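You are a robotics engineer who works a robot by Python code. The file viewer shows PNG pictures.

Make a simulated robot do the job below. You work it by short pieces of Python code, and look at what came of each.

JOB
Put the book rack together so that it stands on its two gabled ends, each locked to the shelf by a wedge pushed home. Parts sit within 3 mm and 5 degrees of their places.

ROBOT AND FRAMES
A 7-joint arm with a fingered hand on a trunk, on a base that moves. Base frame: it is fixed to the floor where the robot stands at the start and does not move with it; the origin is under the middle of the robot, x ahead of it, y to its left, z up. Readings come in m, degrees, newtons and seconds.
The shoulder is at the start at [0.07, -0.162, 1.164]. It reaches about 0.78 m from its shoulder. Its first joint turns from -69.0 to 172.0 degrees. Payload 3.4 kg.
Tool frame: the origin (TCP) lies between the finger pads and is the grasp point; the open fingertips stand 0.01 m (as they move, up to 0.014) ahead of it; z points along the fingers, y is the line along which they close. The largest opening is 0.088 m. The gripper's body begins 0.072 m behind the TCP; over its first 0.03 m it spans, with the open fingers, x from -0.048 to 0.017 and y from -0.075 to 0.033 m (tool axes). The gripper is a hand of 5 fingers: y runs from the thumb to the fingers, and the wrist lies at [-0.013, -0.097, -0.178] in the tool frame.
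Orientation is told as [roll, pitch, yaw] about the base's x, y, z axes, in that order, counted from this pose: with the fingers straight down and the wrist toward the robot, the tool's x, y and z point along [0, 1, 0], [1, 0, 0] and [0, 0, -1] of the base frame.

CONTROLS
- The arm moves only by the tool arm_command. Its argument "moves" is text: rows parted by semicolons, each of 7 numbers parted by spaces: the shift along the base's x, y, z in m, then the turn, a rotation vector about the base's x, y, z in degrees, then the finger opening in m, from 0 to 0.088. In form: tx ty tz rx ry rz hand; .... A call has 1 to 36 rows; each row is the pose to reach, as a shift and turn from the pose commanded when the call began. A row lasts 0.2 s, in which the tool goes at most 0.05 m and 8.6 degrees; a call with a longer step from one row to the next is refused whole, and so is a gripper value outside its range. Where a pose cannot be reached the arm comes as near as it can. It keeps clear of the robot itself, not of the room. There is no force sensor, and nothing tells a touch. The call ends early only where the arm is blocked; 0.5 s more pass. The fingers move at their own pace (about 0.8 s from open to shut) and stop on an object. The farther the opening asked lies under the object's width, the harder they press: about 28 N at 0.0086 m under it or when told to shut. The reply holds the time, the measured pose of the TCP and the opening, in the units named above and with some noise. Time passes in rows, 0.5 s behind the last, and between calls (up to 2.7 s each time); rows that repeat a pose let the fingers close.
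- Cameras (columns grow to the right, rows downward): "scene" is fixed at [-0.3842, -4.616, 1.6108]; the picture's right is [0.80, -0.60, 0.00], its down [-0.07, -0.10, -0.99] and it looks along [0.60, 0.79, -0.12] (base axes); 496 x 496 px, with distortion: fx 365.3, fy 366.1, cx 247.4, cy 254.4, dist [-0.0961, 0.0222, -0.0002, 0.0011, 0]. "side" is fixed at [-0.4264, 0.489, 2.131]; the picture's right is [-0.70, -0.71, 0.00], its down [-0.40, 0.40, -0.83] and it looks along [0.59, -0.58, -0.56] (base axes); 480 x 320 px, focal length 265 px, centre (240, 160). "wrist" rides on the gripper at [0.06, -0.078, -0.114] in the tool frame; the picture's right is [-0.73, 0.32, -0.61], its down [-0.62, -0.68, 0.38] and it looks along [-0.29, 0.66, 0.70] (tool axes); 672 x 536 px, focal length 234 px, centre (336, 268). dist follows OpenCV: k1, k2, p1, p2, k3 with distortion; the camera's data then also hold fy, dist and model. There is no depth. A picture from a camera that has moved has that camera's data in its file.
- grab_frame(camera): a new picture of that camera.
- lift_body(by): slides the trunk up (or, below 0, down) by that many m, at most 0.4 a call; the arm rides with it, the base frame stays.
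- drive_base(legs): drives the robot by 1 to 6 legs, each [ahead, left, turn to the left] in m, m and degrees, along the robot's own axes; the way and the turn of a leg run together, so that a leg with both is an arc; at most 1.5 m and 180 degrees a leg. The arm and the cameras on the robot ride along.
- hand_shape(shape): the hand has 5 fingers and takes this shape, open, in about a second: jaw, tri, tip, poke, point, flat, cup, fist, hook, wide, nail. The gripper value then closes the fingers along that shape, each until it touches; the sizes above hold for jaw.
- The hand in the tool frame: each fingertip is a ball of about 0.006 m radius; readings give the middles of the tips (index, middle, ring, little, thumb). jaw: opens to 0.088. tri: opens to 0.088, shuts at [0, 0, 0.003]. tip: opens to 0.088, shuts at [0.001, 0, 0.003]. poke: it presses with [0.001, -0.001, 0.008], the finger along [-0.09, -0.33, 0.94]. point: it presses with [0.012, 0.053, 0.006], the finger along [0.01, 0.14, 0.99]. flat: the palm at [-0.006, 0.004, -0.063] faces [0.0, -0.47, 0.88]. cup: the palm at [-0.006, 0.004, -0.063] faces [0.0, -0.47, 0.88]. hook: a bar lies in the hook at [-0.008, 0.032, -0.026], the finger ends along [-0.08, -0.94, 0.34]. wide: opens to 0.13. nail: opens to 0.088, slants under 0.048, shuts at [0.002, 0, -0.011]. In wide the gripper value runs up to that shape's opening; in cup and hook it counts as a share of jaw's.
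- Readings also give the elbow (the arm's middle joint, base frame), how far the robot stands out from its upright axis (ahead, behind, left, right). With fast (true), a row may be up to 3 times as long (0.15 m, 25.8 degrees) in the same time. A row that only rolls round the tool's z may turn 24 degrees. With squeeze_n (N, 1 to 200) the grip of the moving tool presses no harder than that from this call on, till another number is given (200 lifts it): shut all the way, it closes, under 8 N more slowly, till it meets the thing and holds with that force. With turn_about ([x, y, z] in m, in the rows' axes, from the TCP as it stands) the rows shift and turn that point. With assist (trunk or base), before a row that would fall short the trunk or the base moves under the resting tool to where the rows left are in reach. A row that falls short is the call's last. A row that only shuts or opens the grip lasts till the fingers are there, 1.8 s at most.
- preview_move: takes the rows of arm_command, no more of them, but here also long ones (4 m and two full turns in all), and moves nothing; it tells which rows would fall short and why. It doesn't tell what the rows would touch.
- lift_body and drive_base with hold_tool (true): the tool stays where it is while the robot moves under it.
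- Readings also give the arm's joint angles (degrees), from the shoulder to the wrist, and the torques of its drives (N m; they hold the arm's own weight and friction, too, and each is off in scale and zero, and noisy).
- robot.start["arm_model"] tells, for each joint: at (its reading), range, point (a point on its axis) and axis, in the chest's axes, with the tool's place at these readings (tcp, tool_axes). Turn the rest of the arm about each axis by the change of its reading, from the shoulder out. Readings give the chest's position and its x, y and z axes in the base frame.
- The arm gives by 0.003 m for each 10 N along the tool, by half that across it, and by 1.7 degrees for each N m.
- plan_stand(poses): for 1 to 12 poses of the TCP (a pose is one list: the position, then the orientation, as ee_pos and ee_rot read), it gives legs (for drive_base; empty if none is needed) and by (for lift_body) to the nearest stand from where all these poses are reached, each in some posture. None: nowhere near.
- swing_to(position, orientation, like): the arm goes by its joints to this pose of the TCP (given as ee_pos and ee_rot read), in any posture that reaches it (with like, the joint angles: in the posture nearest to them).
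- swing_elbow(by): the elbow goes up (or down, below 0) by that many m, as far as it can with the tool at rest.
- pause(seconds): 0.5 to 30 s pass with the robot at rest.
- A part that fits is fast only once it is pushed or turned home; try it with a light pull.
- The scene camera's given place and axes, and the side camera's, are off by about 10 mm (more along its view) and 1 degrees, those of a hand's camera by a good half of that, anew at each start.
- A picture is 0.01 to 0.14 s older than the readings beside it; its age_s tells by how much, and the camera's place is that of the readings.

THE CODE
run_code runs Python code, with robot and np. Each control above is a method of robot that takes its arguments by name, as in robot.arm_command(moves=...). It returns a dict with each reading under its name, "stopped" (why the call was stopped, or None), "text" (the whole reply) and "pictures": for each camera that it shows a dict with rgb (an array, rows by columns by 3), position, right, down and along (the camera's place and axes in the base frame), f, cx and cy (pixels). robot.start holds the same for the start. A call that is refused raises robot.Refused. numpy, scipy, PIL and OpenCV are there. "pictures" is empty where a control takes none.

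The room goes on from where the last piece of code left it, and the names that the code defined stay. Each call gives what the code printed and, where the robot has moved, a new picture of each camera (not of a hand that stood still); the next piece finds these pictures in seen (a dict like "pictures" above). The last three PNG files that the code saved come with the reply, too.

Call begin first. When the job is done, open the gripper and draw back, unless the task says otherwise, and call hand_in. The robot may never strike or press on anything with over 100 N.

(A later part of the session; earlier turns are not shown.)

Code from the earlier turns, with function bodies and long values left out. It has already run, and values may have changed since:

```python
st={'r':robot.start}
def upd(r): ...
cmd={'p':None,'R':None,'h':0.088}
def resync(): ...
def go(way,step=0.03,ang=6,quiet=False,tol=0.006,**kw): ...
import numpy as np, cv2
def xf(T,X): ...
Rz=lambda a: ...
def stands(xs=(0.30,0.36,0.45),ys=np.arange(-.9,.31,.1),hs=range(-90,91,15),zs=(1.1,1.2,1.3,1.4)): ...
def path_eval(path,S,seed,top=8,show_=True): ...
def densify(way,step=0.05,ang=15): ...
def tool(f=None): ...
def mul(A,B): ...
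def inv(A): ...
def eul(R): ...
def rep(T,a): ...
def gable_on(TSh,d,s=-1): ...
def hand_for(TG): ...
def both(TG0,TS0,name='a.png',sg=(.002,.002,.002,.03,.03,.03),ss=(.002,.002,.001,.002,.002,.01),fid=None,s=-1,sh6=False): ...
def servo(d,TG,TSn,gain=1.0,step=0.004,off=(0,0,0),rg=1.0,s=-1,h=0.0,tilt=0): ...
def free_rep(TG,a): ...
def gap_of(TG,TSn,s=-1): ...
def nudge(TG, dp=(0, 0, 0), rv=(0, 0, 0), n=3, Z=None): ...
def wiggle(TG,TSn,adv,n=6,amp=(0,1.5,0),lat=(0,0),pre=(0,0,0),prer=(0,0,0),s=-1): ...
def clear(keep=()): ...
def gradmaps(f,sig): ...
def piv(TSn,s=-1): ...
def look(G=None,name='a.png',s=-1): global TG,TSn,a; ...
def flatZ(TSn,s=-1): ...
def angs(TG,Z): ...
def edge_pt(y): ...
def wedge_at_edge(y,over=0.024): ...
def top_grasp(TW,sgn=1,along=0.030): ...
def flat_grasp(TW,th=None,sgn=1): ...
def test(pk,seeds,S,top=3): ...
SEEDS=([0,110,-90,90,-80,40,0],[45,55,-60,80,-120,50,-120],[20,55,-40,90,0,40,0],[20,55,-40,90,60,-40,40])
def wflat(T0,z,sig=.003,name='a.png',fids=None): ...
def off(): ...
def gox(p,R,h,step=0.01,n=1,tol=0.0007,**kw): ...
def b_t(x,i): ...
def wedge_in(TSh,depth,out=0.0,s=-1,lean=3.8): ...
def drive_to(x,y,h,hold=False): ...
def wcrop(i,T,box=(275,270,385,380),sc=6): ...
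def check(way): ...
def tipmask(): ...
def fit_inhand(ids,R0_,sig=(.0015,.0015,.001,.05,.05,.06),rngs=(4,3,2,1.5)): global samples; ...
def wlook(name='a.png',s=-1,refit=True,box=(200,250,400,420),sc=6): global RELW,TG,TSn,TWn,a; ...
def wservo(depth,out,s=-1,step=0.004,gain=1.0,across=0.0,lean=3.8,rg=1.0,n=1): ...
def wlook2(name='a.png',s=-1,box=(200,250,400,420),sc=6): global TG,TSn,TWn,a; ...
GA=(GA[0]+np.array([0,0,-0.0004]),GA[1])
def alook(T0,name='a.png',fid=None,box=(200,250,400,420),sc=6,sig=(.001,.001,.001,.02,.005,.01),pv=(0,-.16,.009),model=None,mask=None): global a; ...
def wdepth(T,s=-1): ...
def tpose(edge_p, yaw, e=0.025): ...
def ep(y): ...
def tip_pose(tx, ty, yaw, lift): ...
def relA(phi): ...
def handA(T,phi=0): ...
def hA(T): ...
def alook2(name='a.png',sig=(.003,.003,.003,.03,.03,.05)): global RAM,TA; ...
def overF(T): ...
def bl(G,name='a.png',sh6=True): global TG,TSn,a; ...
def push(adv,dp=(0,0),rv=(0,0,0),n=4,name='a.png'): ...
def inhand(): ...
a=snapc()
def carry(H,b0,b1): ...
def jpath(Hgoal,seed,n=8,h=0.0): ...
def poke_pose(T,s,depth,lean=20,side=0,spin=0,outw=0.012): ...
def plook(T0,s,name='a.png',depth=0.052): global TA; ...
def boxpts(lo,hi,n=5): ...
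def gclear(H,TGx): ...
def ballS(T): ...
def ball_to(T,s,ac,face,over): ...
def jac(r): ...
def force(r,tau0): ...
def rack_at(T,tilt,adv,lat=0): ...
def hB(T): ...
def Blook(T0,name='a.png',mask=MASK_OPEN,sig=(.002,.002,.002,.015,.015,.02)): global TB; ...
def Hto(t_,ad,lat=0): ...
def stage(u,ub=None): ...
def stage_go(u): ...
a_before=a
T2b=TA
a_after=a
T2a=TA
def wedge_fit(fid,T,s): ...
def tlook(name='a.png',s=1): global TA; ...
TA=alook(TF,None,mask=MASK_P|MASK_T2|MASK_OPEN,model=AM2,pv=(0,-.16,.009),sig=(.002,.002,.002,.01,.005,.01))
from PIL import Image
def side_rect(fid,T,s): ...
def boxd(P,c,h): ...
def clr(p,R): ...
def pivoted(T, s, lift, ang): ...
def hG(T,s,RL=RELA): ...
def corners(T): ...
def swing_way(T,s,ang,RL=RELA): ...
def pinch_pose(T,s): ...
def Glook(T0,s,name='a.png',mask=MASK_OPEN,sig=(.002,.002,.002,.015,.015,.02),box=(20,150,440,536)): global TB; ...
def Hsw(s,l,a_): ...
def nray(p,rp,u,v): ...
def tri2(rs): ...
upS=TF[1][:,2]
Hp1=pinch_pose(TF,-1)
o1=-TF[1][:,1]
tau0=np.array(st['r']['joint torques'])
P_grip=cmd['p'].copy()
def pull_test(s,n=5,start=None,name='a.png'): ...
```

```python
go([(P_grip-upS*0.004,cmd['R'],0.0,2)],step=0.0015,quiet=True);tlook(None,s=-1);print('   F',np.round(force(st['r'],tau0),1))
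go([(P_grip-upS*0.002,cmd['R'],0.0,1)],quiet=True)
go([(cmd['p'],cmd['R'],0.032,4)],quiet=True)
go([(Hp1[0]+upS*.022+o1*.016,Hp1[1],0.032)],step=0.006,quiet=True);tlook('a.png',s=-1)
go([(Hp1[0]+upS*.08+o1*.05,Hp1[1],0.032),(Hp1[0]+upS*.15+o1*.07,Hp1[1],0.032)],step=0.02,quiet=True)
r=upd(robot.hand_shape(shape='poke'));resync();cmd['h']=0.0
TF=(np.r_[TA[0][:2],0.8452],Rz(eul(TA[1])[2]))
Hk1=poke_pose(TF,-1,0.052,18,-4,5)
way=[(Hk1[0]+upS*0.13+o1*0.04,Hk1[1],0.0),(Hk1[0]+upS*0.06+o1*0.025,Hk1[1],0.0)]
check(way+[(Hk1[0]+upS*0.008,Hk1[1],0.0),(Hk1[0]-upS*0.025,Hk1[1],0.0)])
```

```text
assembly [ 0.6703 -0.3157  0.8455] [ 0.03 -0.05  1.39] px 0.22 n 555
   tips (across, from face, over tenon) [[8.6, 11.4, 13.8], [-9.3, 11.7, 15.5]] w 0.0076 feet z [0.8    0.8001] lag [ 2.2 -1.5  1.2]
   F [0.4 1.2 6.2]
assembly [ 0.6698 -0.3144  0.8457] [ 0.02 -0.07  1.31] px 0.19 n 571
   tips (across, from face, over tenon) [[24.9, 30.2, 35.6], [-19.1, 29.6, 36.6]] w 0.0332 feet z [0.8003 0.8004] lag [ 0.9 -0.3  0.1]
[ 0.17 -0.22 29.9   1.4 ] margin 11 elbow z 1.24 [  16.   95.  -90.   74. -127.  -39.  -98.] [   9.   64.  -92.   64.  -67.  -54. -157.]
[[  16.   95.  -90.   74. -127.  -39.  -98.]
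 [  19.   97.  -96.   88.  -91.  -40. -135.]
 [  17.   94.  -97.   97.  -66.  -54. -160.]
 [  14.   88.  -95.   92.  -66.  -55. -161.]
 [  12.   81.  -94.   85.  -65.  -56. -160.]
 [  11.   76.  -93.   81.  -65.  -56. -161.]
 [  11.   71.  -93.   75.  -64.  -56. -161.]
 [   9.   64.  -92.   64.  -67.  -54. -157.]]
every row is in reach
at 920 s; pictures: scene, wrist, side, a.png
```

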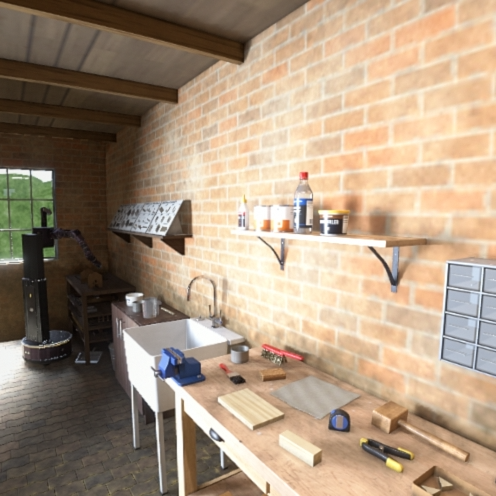

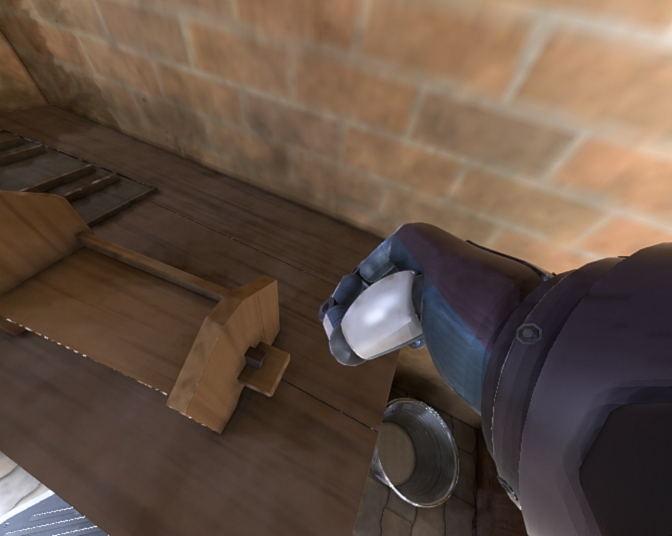

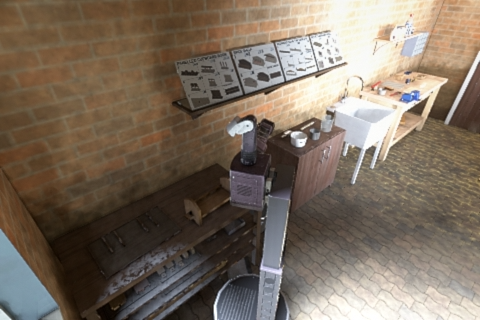

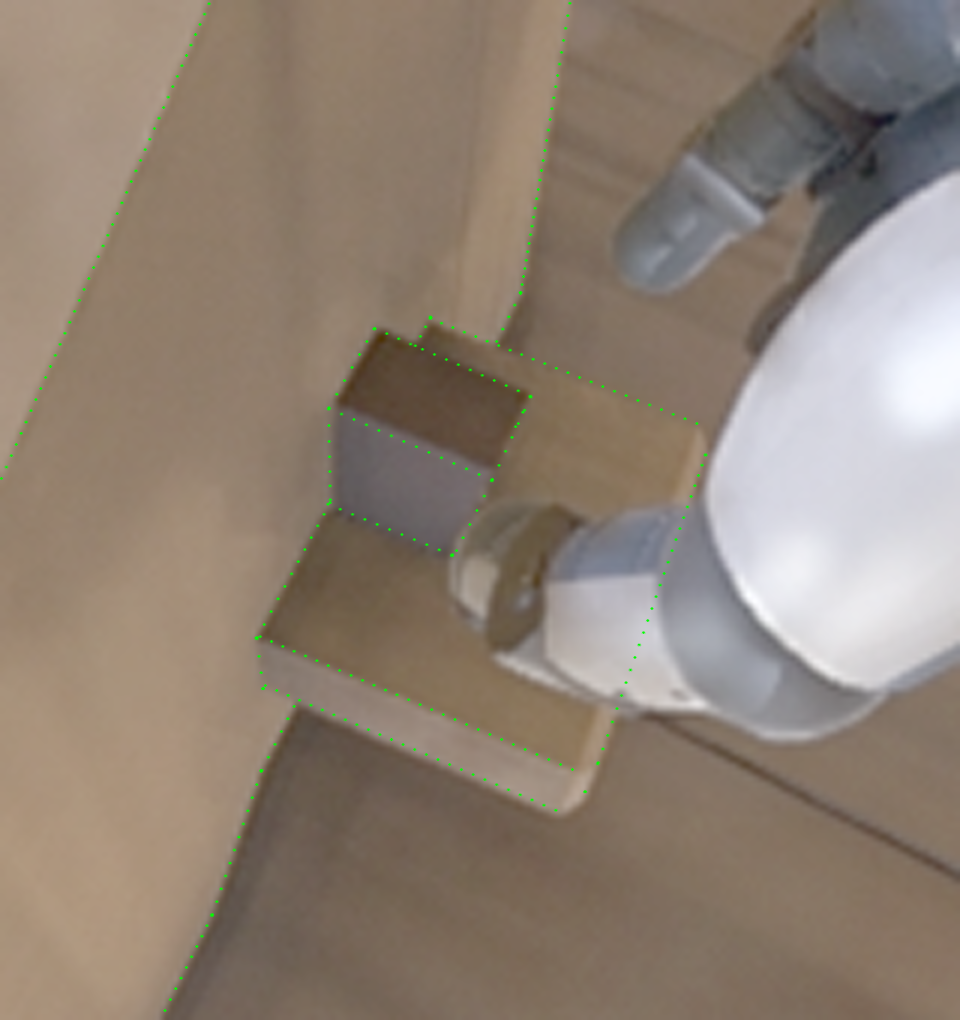

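```python
Hp1=pinch_pose(TF,-1)
wy=[(cmd['p'],cmd['R']),(Hk1[0]+upS*0.13+o1*0.04,Hk1[1]),(Hk1[0]+upS*0.06+o1*0.025,Hk1[1]),(Hk1[0]-upS*0.025,Hk1[1]),(Hk1[0]+upS*0.13+o1*0.04,Hk1[1]),(Hp1[0]+upS*.08+o1*.04,Hp1[1]),Hp1]
S=np.array([[x,y,h,z] for x,y in ((.174,-.222),(.15,-.28),(.11,-.34)) for h in (0,15,30,45) for z in (1.25,1.32,1.40)])
for sd in (st['r']['joint angles'],[16,95,-90,74,53,39,82]):
    sc,Qs=path_eval(densify(wy,0.05,10),S,sd,4)
print(st['r']['fingertips'])
```

```text
[ 0.15 -0.28 45.    1.32] margin 12 elbow z 1.24 [  20.  113. -107.   89. -110.  -45. -103.] [   5.   88.  -93.   82.  -86.  -43. -127.]
[ 0.15 -0.28 45.    1.4 ] margin 11 elbow z 1.24 [   9.   98. -105.   78.  -98.  -52. -110.] [  -4.   72.  -81.   60.  -96.  -41. -119.]
[ 0.17 -0.22 30.    1.4 ] margin 11 elbow z 1.24 [  16.   95.  -90.   74. -127.  -39.  -98.] [  10.   69.  -83.   56. -120.  -34. -109.]
[ 0.15 -0.28 45.    1.25] margin 9 elbow z 1.24 [  17.  124. -101.   94. -118.  -45.  -94.] [  14.  101.  -99.   95.  -88.  -40. -127.]
[ 0.17 -0.22 15.    1.4 ] margin 40 elbow z 1.20 [ 25.  85. -69.  75.  -4.  24. 123.] [ 26.  60. -81.  55.  23.  22.  91.]
[ 0.15 -0.28 15.    1.4 ] margin 35 elbow z 1.13 [ 46.  81. -88.  82. -16.  15. 137.] [ 27.  56. -74.  60.  10.  12. 101.]
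[ 0.15 -0.28 30.    1.4 ] margin 30 elbow z 1.23 [ 18.  95. -82.  83.  54.  26.  80.] [  8.  67. -68.  63.  56.  21.  67.]
[ 0.15 -0.28  0.    1.4 ] margin 29 elbow z 1.13 [  76.   61. -118.   76.  -16.   14.  140.] [  49.   39. -103.   50.   15.   14.  103.]
[[0.0023, 0.0022, 0.0028], [-0.0074, -0.0026, -0.0384], [-0.0213, -0.0056, -0.0445], [-0.0324, -0.0082, -0.0465], [0.0098, 0.0012, -0.0323]]
at 920 s; pictures: none, as the robot has not moved
```

```python
go(way,step=0.02,ang=5)
plook(TF,-1,None);T1=TA;a_b1=a
p1=ball_to(T1,-1,0,0.020,0.050);p2=ball_to(T1,-1,0,0.012,0.039)
go([(p1,cmd['R'],0.0),(p2,cmd['R'],0.0)],step=0.008);plook(T1,-1,None)
go([(ball_to(TA,-1,0,0.011,0.034),cmd['R'],0.0)],step=0.003,quiet=True);plook(T1,-1,None)
tau0=np.array(st['r']['joint torques']);P_c=cmd['p'].copy()
```

```text
pos [0.6719, -0.5217, 0.9532] rot [24.8, -20.1, -12.8] w 0.0002 err mm [-1.2 -0.1 -0.7] deg [-0.2 -0.1 -0.1] q [37.7, 81.0, -124.9, 87.5, -61.4, -61.1, -159.9] tau [2.46, 9.94, 1.03, -0.07, 0.05, -0.57, -0.02]
assembly [ 0.6708 -0.3151  0.8452] [-0.08 -0.04  1.2 ] px 0.15 n 581
   ball: across -0.9 | from gable face 35.7 | over tenon 88.08 | tip in tool [0.0021, 0.0008, 0.0033] | lag up -0.7 tau [2.46, 9.94, 1.03, -0.07, 0.05, -0.57, -0.02]
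pos [0.6735, -0.4978, 0.9049] rot [24.8, -20.1, -12.8] w 0.0002 err mm [-0.   0.1  0.1] deg [-0.2 -0.1 -0.1] q [32.8, 70.2, -124.0, 78.4, -56.5, -64.1, -158.5] tau [2.38, 9.28, 0.55, -0.65, 0.07, -0.65, 0.01]
assembly [ 0.6711 -0.3152  0.8449] [-0.35 -0.43  1.04] px 0.23 n 737
   ball: across 2.1 | from gable face 12.5 | over tenon 38.60 | tip in tool [0.0021, 0.0008, 0.0033] | lag up 0.1 tau [2.38, 9.28, 0.55, -0.65, 0.07, -0.65, 0.01]
assembly [ 0.6706 -0.3152  0.8453] [ 0.03 -0.07  1.23] px 0.16 n 614
   ball: across -1.0 | from gable face 10.6 | over tenon 34.33 | tip in tool [0.0021, 0.0008, 0.0033] | lag up -0.8 tau [2.48, 9.37, 0.57, -0.5, 0.05, -0.71, 0.02]
at 925 s; pictures: scene, wrist, side
```

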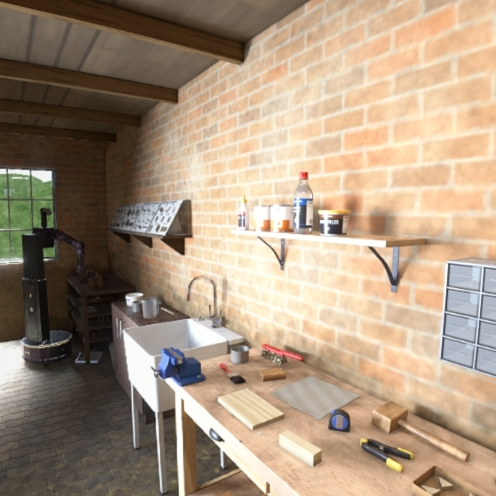

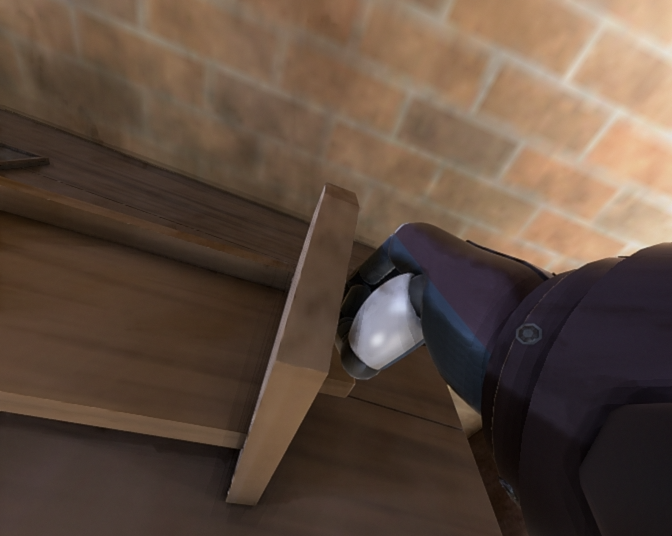

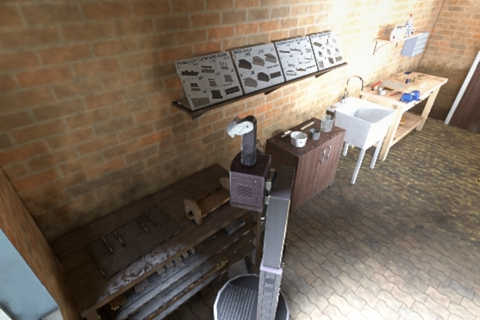

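```python
def press(s,T,Fmax,lagmax=0.023,n=16):
    for k in range(n):
        go([(cmd['p']-upS*0.002,cmd['R'],0.0,2)],step=0.002,quiet=True,tol=0.012);plook(T,s,None)
        Ff=force(st['r'],tau0);lag=st['r']['ee_pos'][2]-cmd['p'][2];print('   F',np.round(Ff,1),'rot',st['r']['ee_rot'])
        if Ff@upS>Fmax or lag>lagmax or abs(eul(TA[1])[0])>0.7 or st['r']['bad']: break
go([(cmd['p']+TA[1][:,0]*0.0005,cmd['R'],0.0)],quiet=True)
press(-1,T1,41)
```

```text
assembly [ 0.671  -0.3154  0.846 ] [ 0.05 -0.1   1.27] px 0.15 n 618
   ball: across 0.2 | from gable face 10.3 | over tenon 33.05 | tip in tool [0.0021, 0.0008, 0.0033] | lag up 0.6 tau [2.38, 9.31, 0.73, -0.6, 0.04, -0.67, 0.05]
   F [-0.2 -0.1  0.3] rot [24.8, -20.1, -12.8]
assembly [ 0.6713 -0.3147  0.8452] [ 0.02 -0.15  1.23] px 0.17 n 614
   ball: across -0.2 | from gable face 10.6 | over tenon 30.96 | tip in tool [0.0021, 0.0008, 0.0033] | lag up -0.8 tau [3.06, 9.17, 0.6, -0.57, 0.07, -0.58, 0.01]
   F [-1.1 -0.2  1.4] rot [24.8, -20.1, -12.8]
assembly [ 0.6703 -0.3145  0.8457] [-0.03 -0.21  1.28] px 0.16 n 614
   ball: across -0.5 | from gable face 10.9 | over tenon 30.00 | tip in tool [0.0021, 0.0008, 0.0033] | lag up 1.3 tau [2.17, 8.85, 0.25, -0.57, 0.08, -0.39, 0.05]
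   F [-0.2 -0.   1.9] rot [24.8, -20.2, -12.8]
assembly [ 0.6698 -0.3153  0.8453] [ 0.04 -0.06  1.35] px 0.16 n 619
   ball: across -1.6 | from gable face 11.4 | over tenon 29.63 | tip in tool [0.0016, -0.0002, 0.0024] | lag up 1.9 tau [1.4, 7.51, -0.23, -0.2, 0.01, 0.23, -0.03]
   F [-0.1 -0.5  5.6] rot [24.9, -20.2, -12.7]
assembly [ 0.6699 -0.3147  0.8455] [ 0.07 -0.15  1.36] px 0.16 n 619
   ball: across -1.9 | from gable face 10.8 | over tenon 29.36 | tip in tool [0.0025, -0.001, 0.0022] | lag up 3.4 tau [0.64, 6.48, -0.68, 0.13, -0.07, 0.76, -0.07]
   F [ 0.3 -0.9  8.4] rot [25.0, -20.3, -12.7]
assembly [ 0.6708 -0.3138  0.8452] [ 0.11 -0.21  1.39] px 0.18 n 623
   ball: across -1.4 | from gable face 10.6 | over tenon 26.98 | tip in tool [0.0025, -0.001, 0.0022] | lag up 2.1 tau [0.99, 7.3, -1.01, 0.12, 0.18, 0.74, -0.18]
   F [-0.1  0.4  8.6] rot [25.0, -20.3, -12.7]
assembly [ 0.6715 -0.3142  0.8445] [ 0.01 -0.16  1.26] px 0.17 n 624
   ball: across -1.7 | from gable face 10.6 | over tenon 26.93 | tip in tool [0.0025, -0.001, 0.0022] | lag up 4.1 tau [-0.16, 6.68, -1.62, 0.51, 0.29, 1.53, -0.27]
   F [ 0.1  0.9 12.9] rot [24.9, -20.5, -12.9]
assembly [ 0.6704 -0.314   0.8452] [ 0.07 -0.29  1.3 ] px 0.16 n 625
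   ball: across -1.4 | from gable face 10.6 | over tenon 26.51 | tip in tool [0.0021, 0.0008, 0.0031] | lag up 6.5 tau [-0.94, 6.04, -1.98, -0.13, 0.67, 2.06, -0.35]
   F [-1.9  2.3 17.4] rot [25.1, -20.8, -13.0]
assembly [ 0.6714 -0.3149  0.8449] [-0.01 -0.33  1.28] px 0.17 n 617
   ball: across -1.4 | from gable face 11.4 | over tenon 26.36 | tip in tool [0.0011, 0.0027, 0.0033] | lag up 8.1 tau [-1.21, 5.73, -2.06, -1.12, 0.99, 2.29, -0.36]
   F [-4.   3.4 20.4] rot [25.1, -20.9, -12.9]
assembly [ 0.6715 -0.3147  0.845 ] [ 0.03 -0.36  1.33] px 0.16 n 616
   ball: across -1.7 | from gable face 11.1 | over tenon 26.69 | tip in tool [0.0015, 0.0021, 0.0029] | lag up 10.1 tau [-1.81, 4.18, -2.08, -0.63, 1.1, 3.12, -0.55]
   F [-6.   3.2 26.7] rot [25.2, -21.0, -12.9]
assembly [ 0.6714 -0.3138  0.8449] [ 0.11 -0.27  1.37] px 0.16 n 612
   ball: across -1.0 | from gable face 11.4 | over tenon 27.58 | tip in tool [0.0018, 0.0036, 0.0024] | lag up 11.9 tau [-1.67, 4.11, -2.67, -0.12, 1.15, 3.8, -0.63]
   F [-6.4  3.5 30.2] rot [25.2, -21.3, -12.9]
assembly [ 0.6711 -0.3149  0.8447] [ 0.1  -0.33  1.36] px 0.16 n 617
   ball: across -1.0 | from gable face 11.4 | over tenon 27.57 | tip in tool [0.0018, 0.0036, 0.0024] | lag up 13.9 tau [-3.32, 1.74, -3.03, 0.04, 1.29, 4.58, -0.71]
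   F [-7.3  3.4 35.9] rot [25.3, -21.5, -12.9]
assembly [ 0.6709 -0.3136  0.8451] [-0.03 -0.38  1.28] px 0.17 n 611
   ball: across -1.4 | from gable face 11.1 | over tenon 26.83 | tip in tool [0.0015, 0.0036, 0.0031] | lag up 16.2 tau [-4.09, 0.94, -3.75, 0.07, 1.38, 5.28, -0.72]
   F [-7.5  3.8 39.7] rot [25.2, -21.8, -13.0]
assembly [ 0.672  -0.3135  0.8457] [ 0.07 -0.4   1.33] px 0.15 n 610
   ball: across -1.4 | from gable face 11.1 | over tenon 26.85 | tip in tool [0.0015, 0.0036, 0.0031] | lag up 18.1 tau [-4.68, -0.26, -3.81, 0.3, 1.41, 5.98, -0.87]
   F [-9.   3.7 44.7] rot [25.4, -21.9, -13.1]
at 935 s; pictures: scene, wrist, side
```

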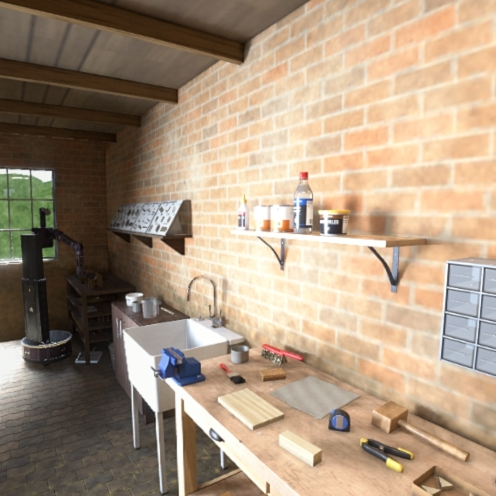

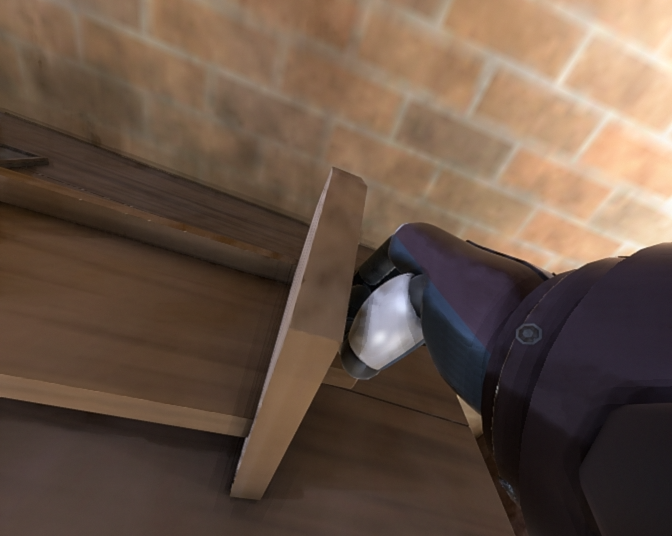

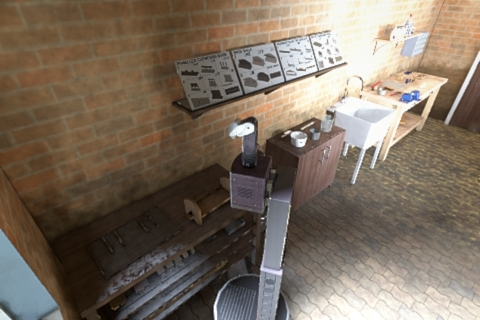

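```python
go([(P_c+upS*0.006,cmd['R'],0.0)],step=0.005,tol=0.012,quiet=True)
go([(Hk1[0]+upS*0.035+o1*0.012,Hk1[1],0.0),(Hk1[0]+upS*0.06+o1*0.025,Hk1[1],0.0)],step=0.012)
plook(TF,-1,None);a_a1=a;T1a=TA
im=np.vstack([np.hstack([side_rect(a_b1,T1,-1),side_rect(a_a1,T1a,-1)]),np.hstack([side_rect(a_before,T2b,1),side_rect(a_after,T2a,1)])])
Image.fromarray(im).save('a.png')
```

```text
pos [0.6729, -0.5205, 0.9528] rot [24.8, -20.0, -12.7] w 0.0002 err mm [-0.2  1.1 -1.1] deg [-0.2 -0.  -0. ] q [37.5, 80.5, -124.9, 86.9, -61.2, -61.2, -159.7] tau [2.42, 9.52, 0.99, -0.44, -0.12, -0.61, 0.09]
assembly [ 0.6712 -0.3148  0.8456] [0.02 0.01 1.32] px 0.13 n 580
   ball: across -3.9 | from gable face 35.5 | over tenon 88.36 | tip in tool [0.0017, -0.0024, 0.0018] | lag up -1.1 tau [2.42, 9.52, 0.99, -0.44, -0.12, -0.61, 0.09]
at 939 s; pictures: scene, wrist, side, a.png
```

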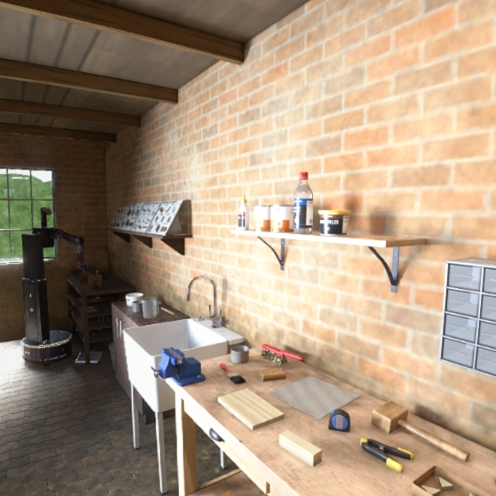

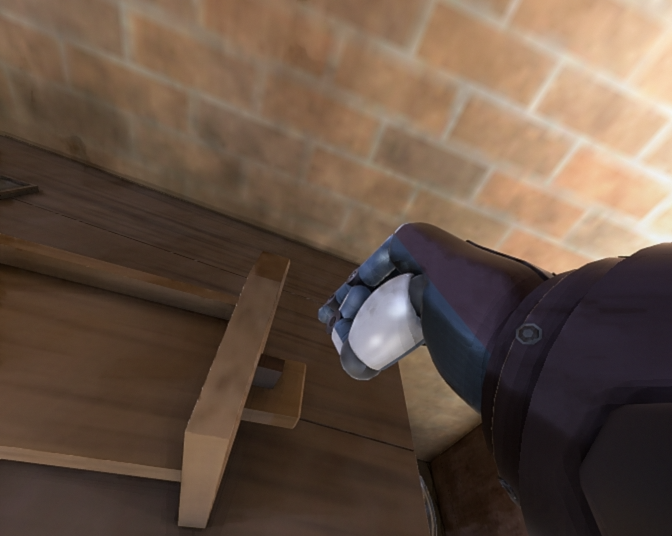

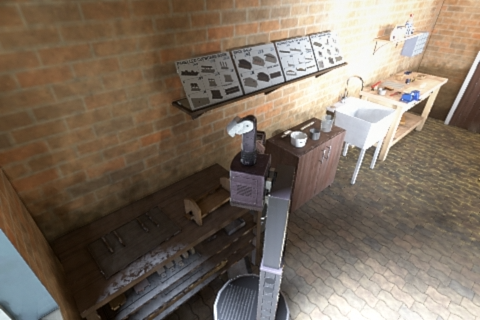

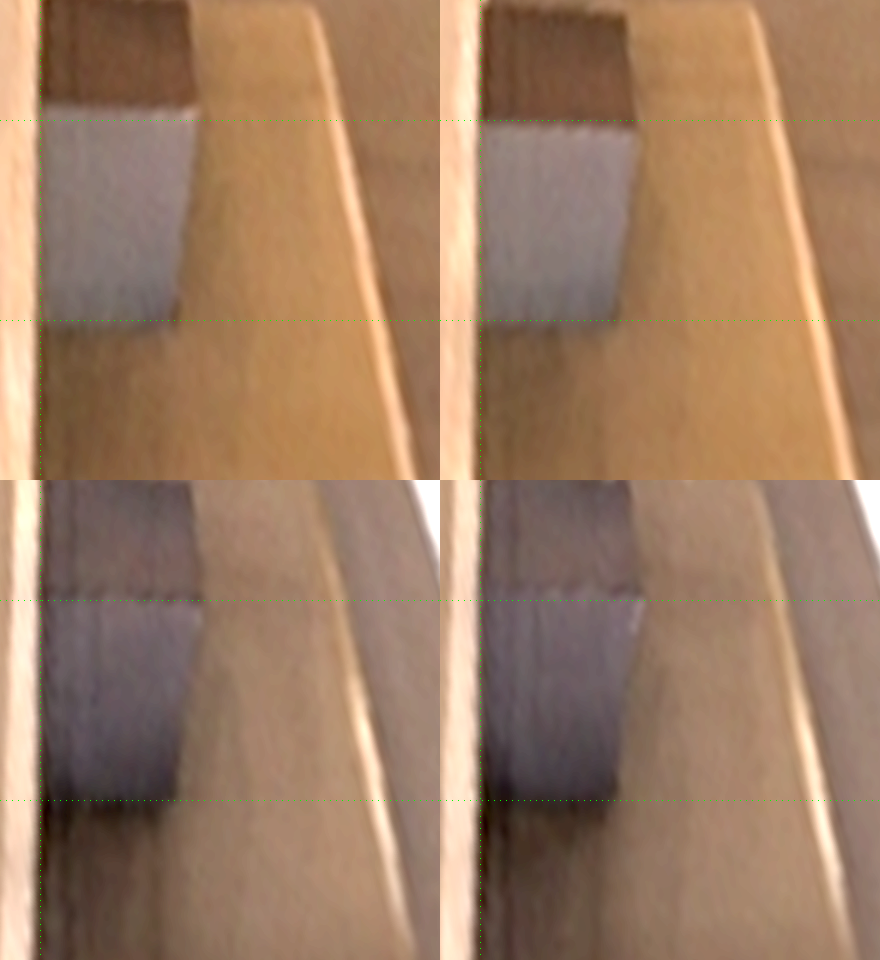

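```python
def to_pinch(s,Hk_,Hp_,out):
    go([(Hk_[0]+upS*0.14+out*0.055,Hk_[1],0.0)],step=0.02,quiet=True)
    r=upd(robot.hand_shape(shape='tip'));resync();go([(cmd['p'],cmd['R'],0.032,3)],quiet=True)
    go([(Hp_[0]+upS*.10+out*.05,Hp_[1],0.032),(Hp_[0]+upS*.022+out*.014,Hp_[1],0.032)],step=0.02,ang=5)
    tlook('b.png',s=s)
def pinch_on(s,over=0.0135):
    global tau0,P_grip
    L=xf(mul(inv(TA),tool(a)),np.array(st['r']['fingertips'])[[0,4]]).mean(0)
    go([(cmd['p']+TA[1]@(np.array([0,s*(.1678+.0115),.0178+over])-L),cmd['R'],0.032)],step=0.005,quiet=True);tlook(None,s=s)
    go([(cmd['p'],cmd['R'],0.02,2)],quiet=True)
    go([(cmd['p'],cmd['R'],0.0,4)],squeeze_n=10,quiet=True);tlook(None,s=s)
    tau0=np.array(st['r']['joint torques']);P_grip=cmd['p'].copy()
to_pinch(-1,Hk1,Hp1,o1);a_w1b=a;T_w1b=TA
```

```text
pos [0.6712, -0.5087, 0.9025] rot [30.0, 0.0, 1.4] w 0.0322 err mm [-3.  -0.1  0.5] deg [ 0.  -0.   0.1] q [30.5, 73.8, -114.9, 62.7, -103.5, -41.2, -116.4] tau [2.48, 11.25, 1.17, -1.4, 0.21, -0.45, 0.05]
assembly [ 0.6691 -0.3143  0.8457] [-0.   -0.03  1.42] px 0.19 n 574
   tips (across, from face, over tenon) [[20.0, 24.7, 35.5], [-23.8, 25.5, 36.8]] w 0.0322 feet z [0.8004 0.8003] lag [-3.  -0.1  0.5]
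at 946 s; pictures: scene, wrist, side, b.png
```

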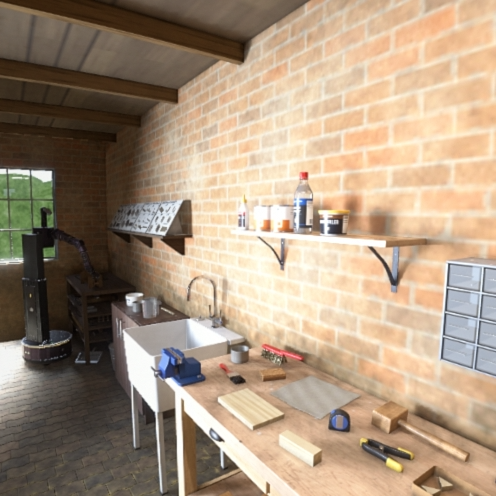

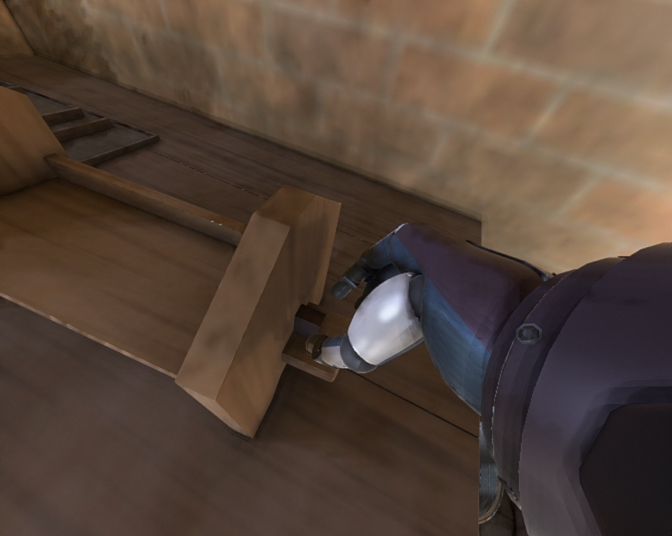

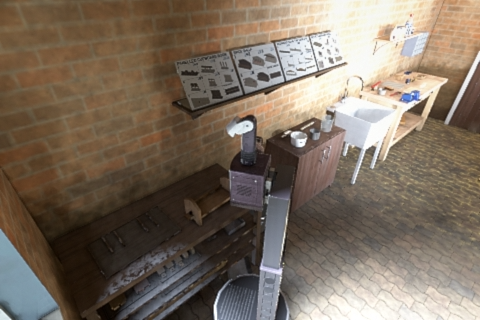

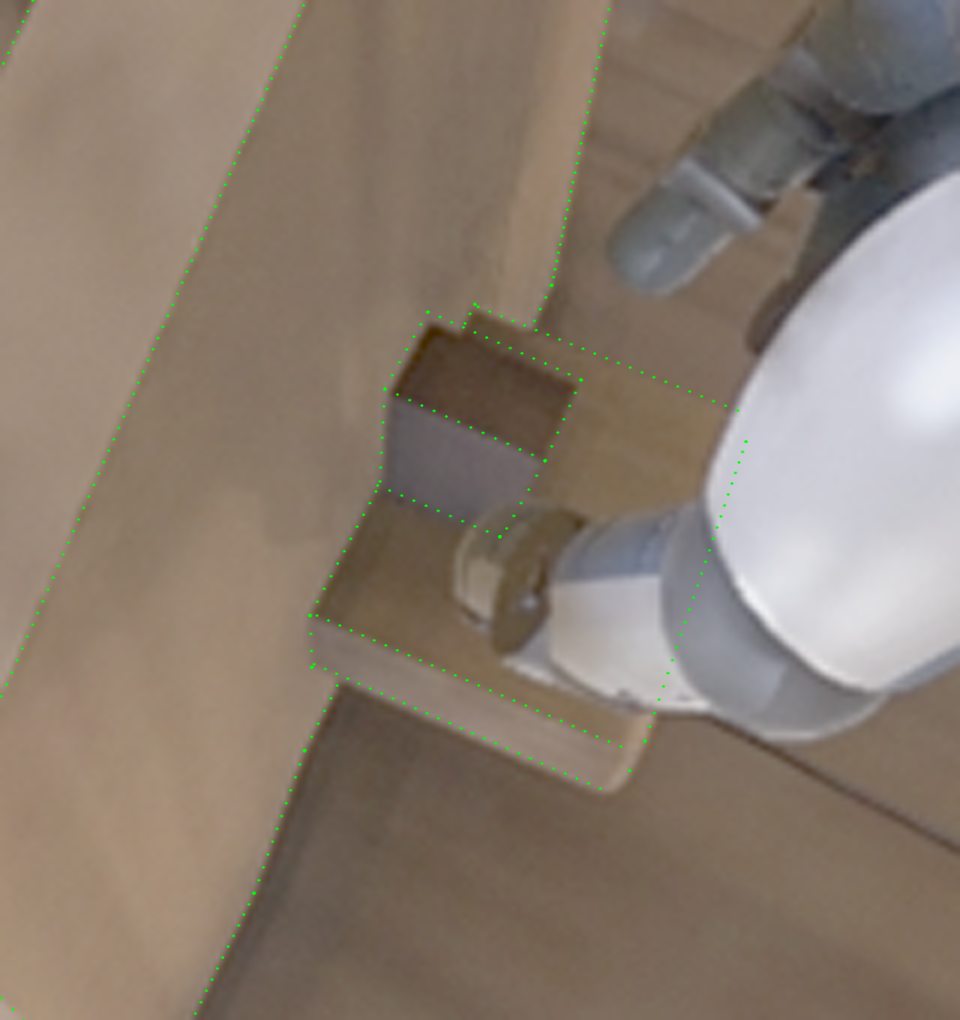

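```python
pinch_on(-1)
pull_test(-1,3)
```

```text
assembly [ 0.6706 -0.3148  0.8458] [-0.02 -0.15  1.38] px 0.21 n 558
   tips (across, from face, over tenon) [[22.5, 10.6, 12.6], [-21.3, 11.3, 13.9]] w 0.0322 feet z [0.8005 0.8004] lag [-0.9  0.4  1. ]
assembly [ 0.6707 -0.3146  0.8458] [-0.02 -0.15  1.37] px 0.22 n 556
   tips (across, from face, over tenon) [[9.9, 9.9, 13.7], [-9.1, 10.9, 14.0]] w 0.0072 feet z [0.8005 0.8004] lag [-1.2  0.3  1. ]
assembly [ 0.6708 -0.3146  0.8458] [-0.01 -0.18  1.37] px 0.21 n 556
   tips (across, from face, over tenon) [[9.6, 9.9, 14.0], [-9.4, 11.0, 14.4]] w 0.0071 feet z [0.8004 0.8004] lag [-1.3  0.3 -0.7]
   cmd dz 2.0 F [ 0.1  0.4 -1.8]
assembly [ 0.6703 -0.3154  0.8464] [-0.   -0.07  1.47] px 0.22 n 555
   tips (across, from face, over tenon) [[9.7, 10.0, 15.7], [-9.3, 11.0, 16.0]] w 0.0067 feet z [0.801 0.801] lag [-0.2 -0.2 -1. ]
   cmd dz 4.0 F [ 1.   0.4 -5.7]
assembly [ 0.6707 -0.3159  0.8463] [ 0.02 -0.13  1.48] px 0.21 n 550
   tips (across, from face, over tenon) [[9.8, 10.2, 17.7], [-9.2, 11.3, 18.0]] w 0.0067 feet z [0.8008 0.801 ] lag [-0.6 -1.5 -0.9]
   cmd dz 6.0 F [ 0.2  0.5 -5.1]
at 952 s; pictures: scene, wrist, side, a.png
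```

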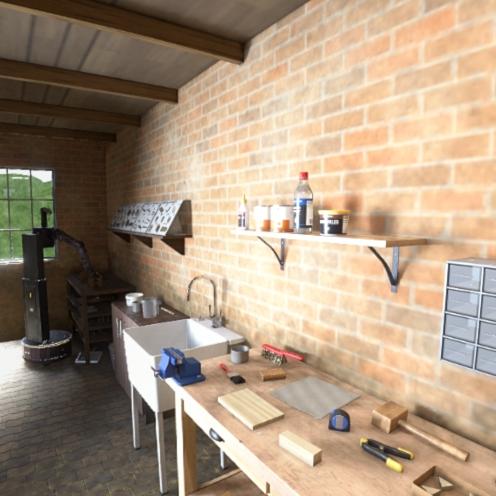

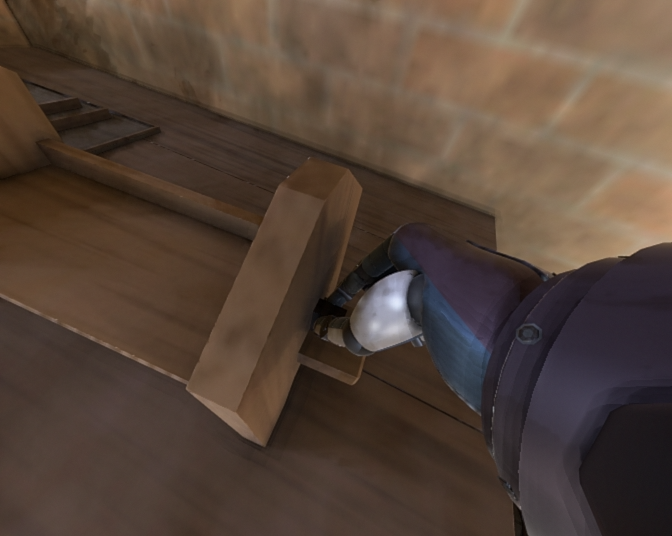

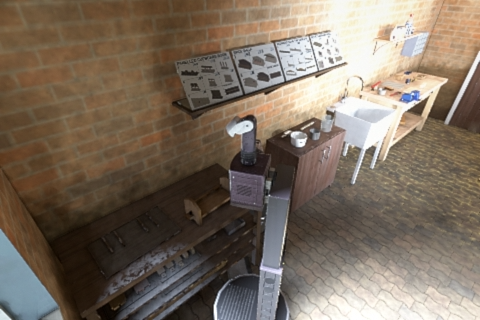

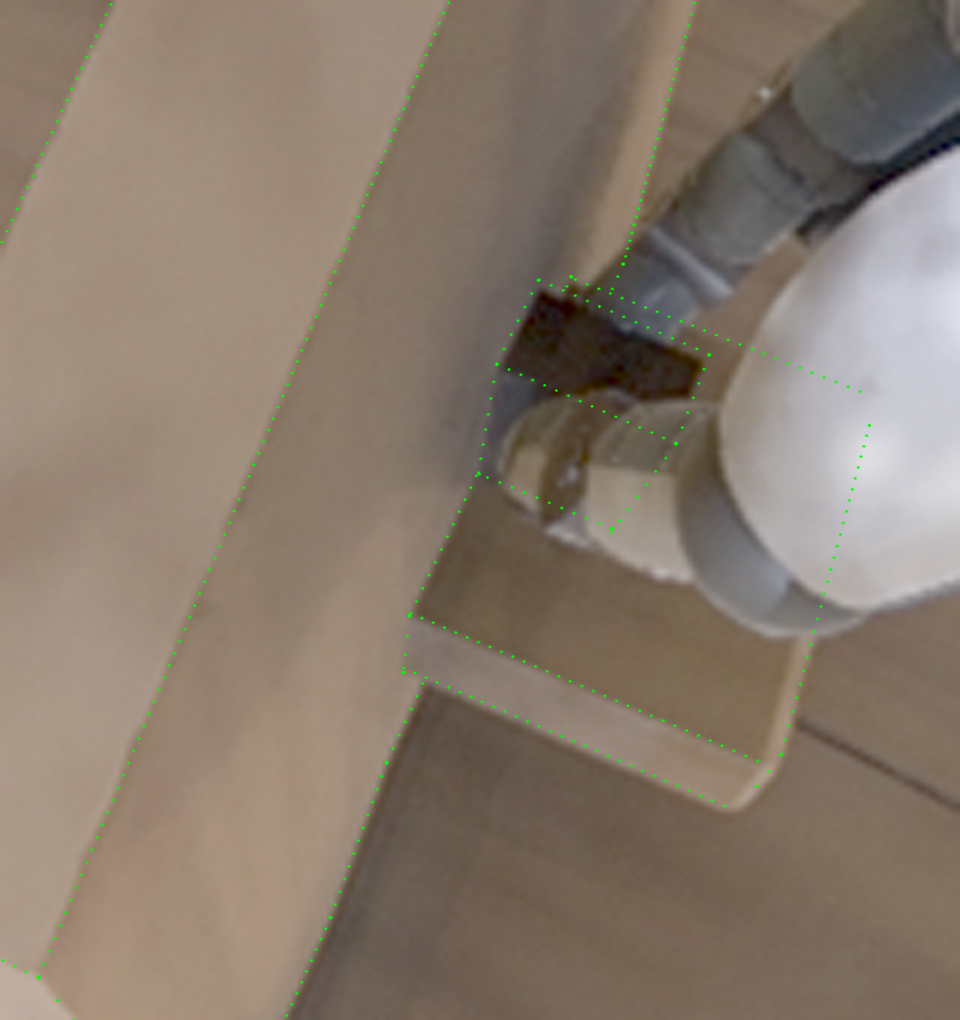

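```python
def pinch_off(s,Hp_,out):
    go([(P_grip+upS*0.003,cmd['R'],0.0,1)],step=0.0015,quiet=True)
    go([(cmd['p'],cmd['R'],0.032,4)],squeeze_n=200,quiet=True)
    go([(Hp_[0]+upS*.022+out*.014,Hp_[1],0.032)],step=0.006,quiet=True);tlook('a.png',s=s)
pinch_off(-1,Hp1,o1);a_w1c=a;T_w1c=TA
both(mul(TA,GA),TA,None,sg=(.001,.001,.001,.02,.01,.01),ss=(.001,.001,.001,.02,.004,.01),fid=a,s=-1,sh6=True)
go([(Hp1[0]+upS*.08+o1*.045,Hp1[1],0.032),(Hp1[0]+upS*.24+o1*.07,Hp1[1],0.032)],step=0.025)
TF=(np.array([0.6706,-0.3148,0.8452]),Rz(1.35));o2=TF[1][:,1]
Hp2=pinch_pose(TF,1);Hk2=poke_pose(TF,1,0.052,18,-4,5)
wy=[(Hp2[0]+upS*.2+o2*.06,Hp2[1]),(Hp2[0]+upS*.08+o2*.04,Hp2[1]),Hp2,(Hp2[0]+upS*.14+o2*.06,Hp2[1]),(Hk2[0]+upS*0.13+o2*0.04,Hk2[1]),(Hk2[0]+upS*0.06+o2*0.025,Hk2[1]),(Hk2[0]-upS*0.025,Hk2[1])]
S=stands(xs=(0.32,0.36,0.42),ys=np.arange(-.3,.31,.1),hs=range(-45,121,15),zs=(1.2,1.3,1.4))
S=S[np.hypot(S[:,0]-.414,S[:,1]+.502)>0.33]
test(densify(wy,0.07,20),[[-1,105,-91,92,-19,48,-11],[-15,106,-95,100,13,44,-29],[-20,90,-80,90,-120,-40,120]]+list(SEEDS),S,2)
```

```text
assembly [ 0.6703 -0.3146  0.8464] [ 0.02 -0.03  1.56] px 0.18 n 573
   tips (across, from face, over tenon) [[19.3, 25.6, 37.1], [-25.2, 24.4, 36.8]] w 0.032 feet z [0.8009 0.801 ] lag [-1.2  0.5  1.4]
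fit px 0.19/0.12 n 239/295 | mortise off: across -0.43 up -0.71 gap -0.26 mm | tilt(top inward+) -0.09 yaw 0.07 roll -0.27 | shelf [ 0.6703 -0.3149  0.8464] [-0.08  0.2   1.42] sd [0.07 0.11 0.1 ] [0.18 0.81 0.44]
pos [0.6736, -0.5642, 1.1205] rot [29.9, 0.0, 1.5] w 0.032 err mm [-1.9  0.4  0.5] deg [-0.1 -0.   0.2] q [31.1, 112.7, -93.3, 90.4, -143.9, -31.5, -84.2] tau [0.77, 11.01, 2.71, -1.92, 0.35, -0.32, 0.0]
[  0.19  -0.2  -45.     1.2 ] margin -99 elbow z 1.33 [-62. 147.  81.  91. 145. -81. -89.] [-62. 147.  81.  91. 145. -81. -89.]
[  0.19  -0.2  -45.     1.3 ] margin -99 elbow z 1.41 [-66. 147.  75.  96. 137. -77. -83.] [-66. 147.  75.  96. 137. -77. -83.]
[  0.19  -0.2  -45.     1.2 ] margin -99 elbow z 1.33 [-62. 147.  81.  91. 145. -81. -89.] [-62. 147.  81.  91. 145. -81. -89.]
[  0.19  -0.2  -45.     1.3 ] margin -99 elbow z 1.41 [-66. 147.  75.  96. 137. -77. -83.] [-66. 147.  75.  96. 137. -77. -83.]
[  0.19  -0.2  -45.     1.2 ] margin -99 elbow z 1.32 [-62. 147.  81.  91. 145. -81. -89.] [-62. 147.  81.  91. 145. -81. -89.]
[  0.19  -0.2  -45.     1.3 ] margin -99 elbow z 1.41 [-66. 147.  76.  96. 137. -77. -83.] [-66. 147.  76.  96. 137. -77. -83.]
[  0.19  -0.2  -45.     1.2 ] margin -99 elbow z 1.24 [ 101.  -23. -115.    2.  -86.   81.  -50.] [ 101.  -23. -115.    2.  -86.   81.  -50.]
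[  0.19  -0.2  -45.     1.3 ] margin -99 elbow z 1.35 [ 105.  -23. -124.   29.  -53.   81.   58.] [ 105.  -23. -124.   29.  -53.   81.   58.]
[  0.19  -0.2  -45.     1.2 ] margin -99 elbow z 1.40 [ 140.  -23. -106.   14.  -41.   81.   42.] [ 140.  -23. -106.   14.  -41.   81.   42.]
[  0.19  -0.2  -45.     1.3 ] margin -99 elbow z 1.33 [  99.  -23. -120.   22.  -60.   81.   55.] [  99.  -23. -120.   22.  -60.   81.   55.]
[  0.19  -0.2  -45.     1.2 ] margin -99 elbow z 1.41 [ 144.  -23. -115.   16.  -29.   81.   42.] [ 144.  -23. -115.   16.  -29.   81.   42.]
[  0.19  -0.2  -45.     1.3 ] margin -99 elbow z 1.36 [ 107.  -23. -126.   28.  -49.   81.   57.] [ 107.  -23. -126.   28.  -49.   81.   57.]
[0.22 0.3  0.   1.4 ] margin -10 elbow z 1.33 [  79.  -15.  109.   64. -138.  -77.  155.] [  79.  -15.  109.   64. -138.  -77.  155.]
[0.22 0.3  0.   1.3 ] margin -14 elbow z 1.30 [  93.  -19.  110.   74. -145.  -79.  148.] [  93.  -19.  110.   74. -145.  -79.  148.]
at 960 s; pictures: scene, wrist, side, a.png
```

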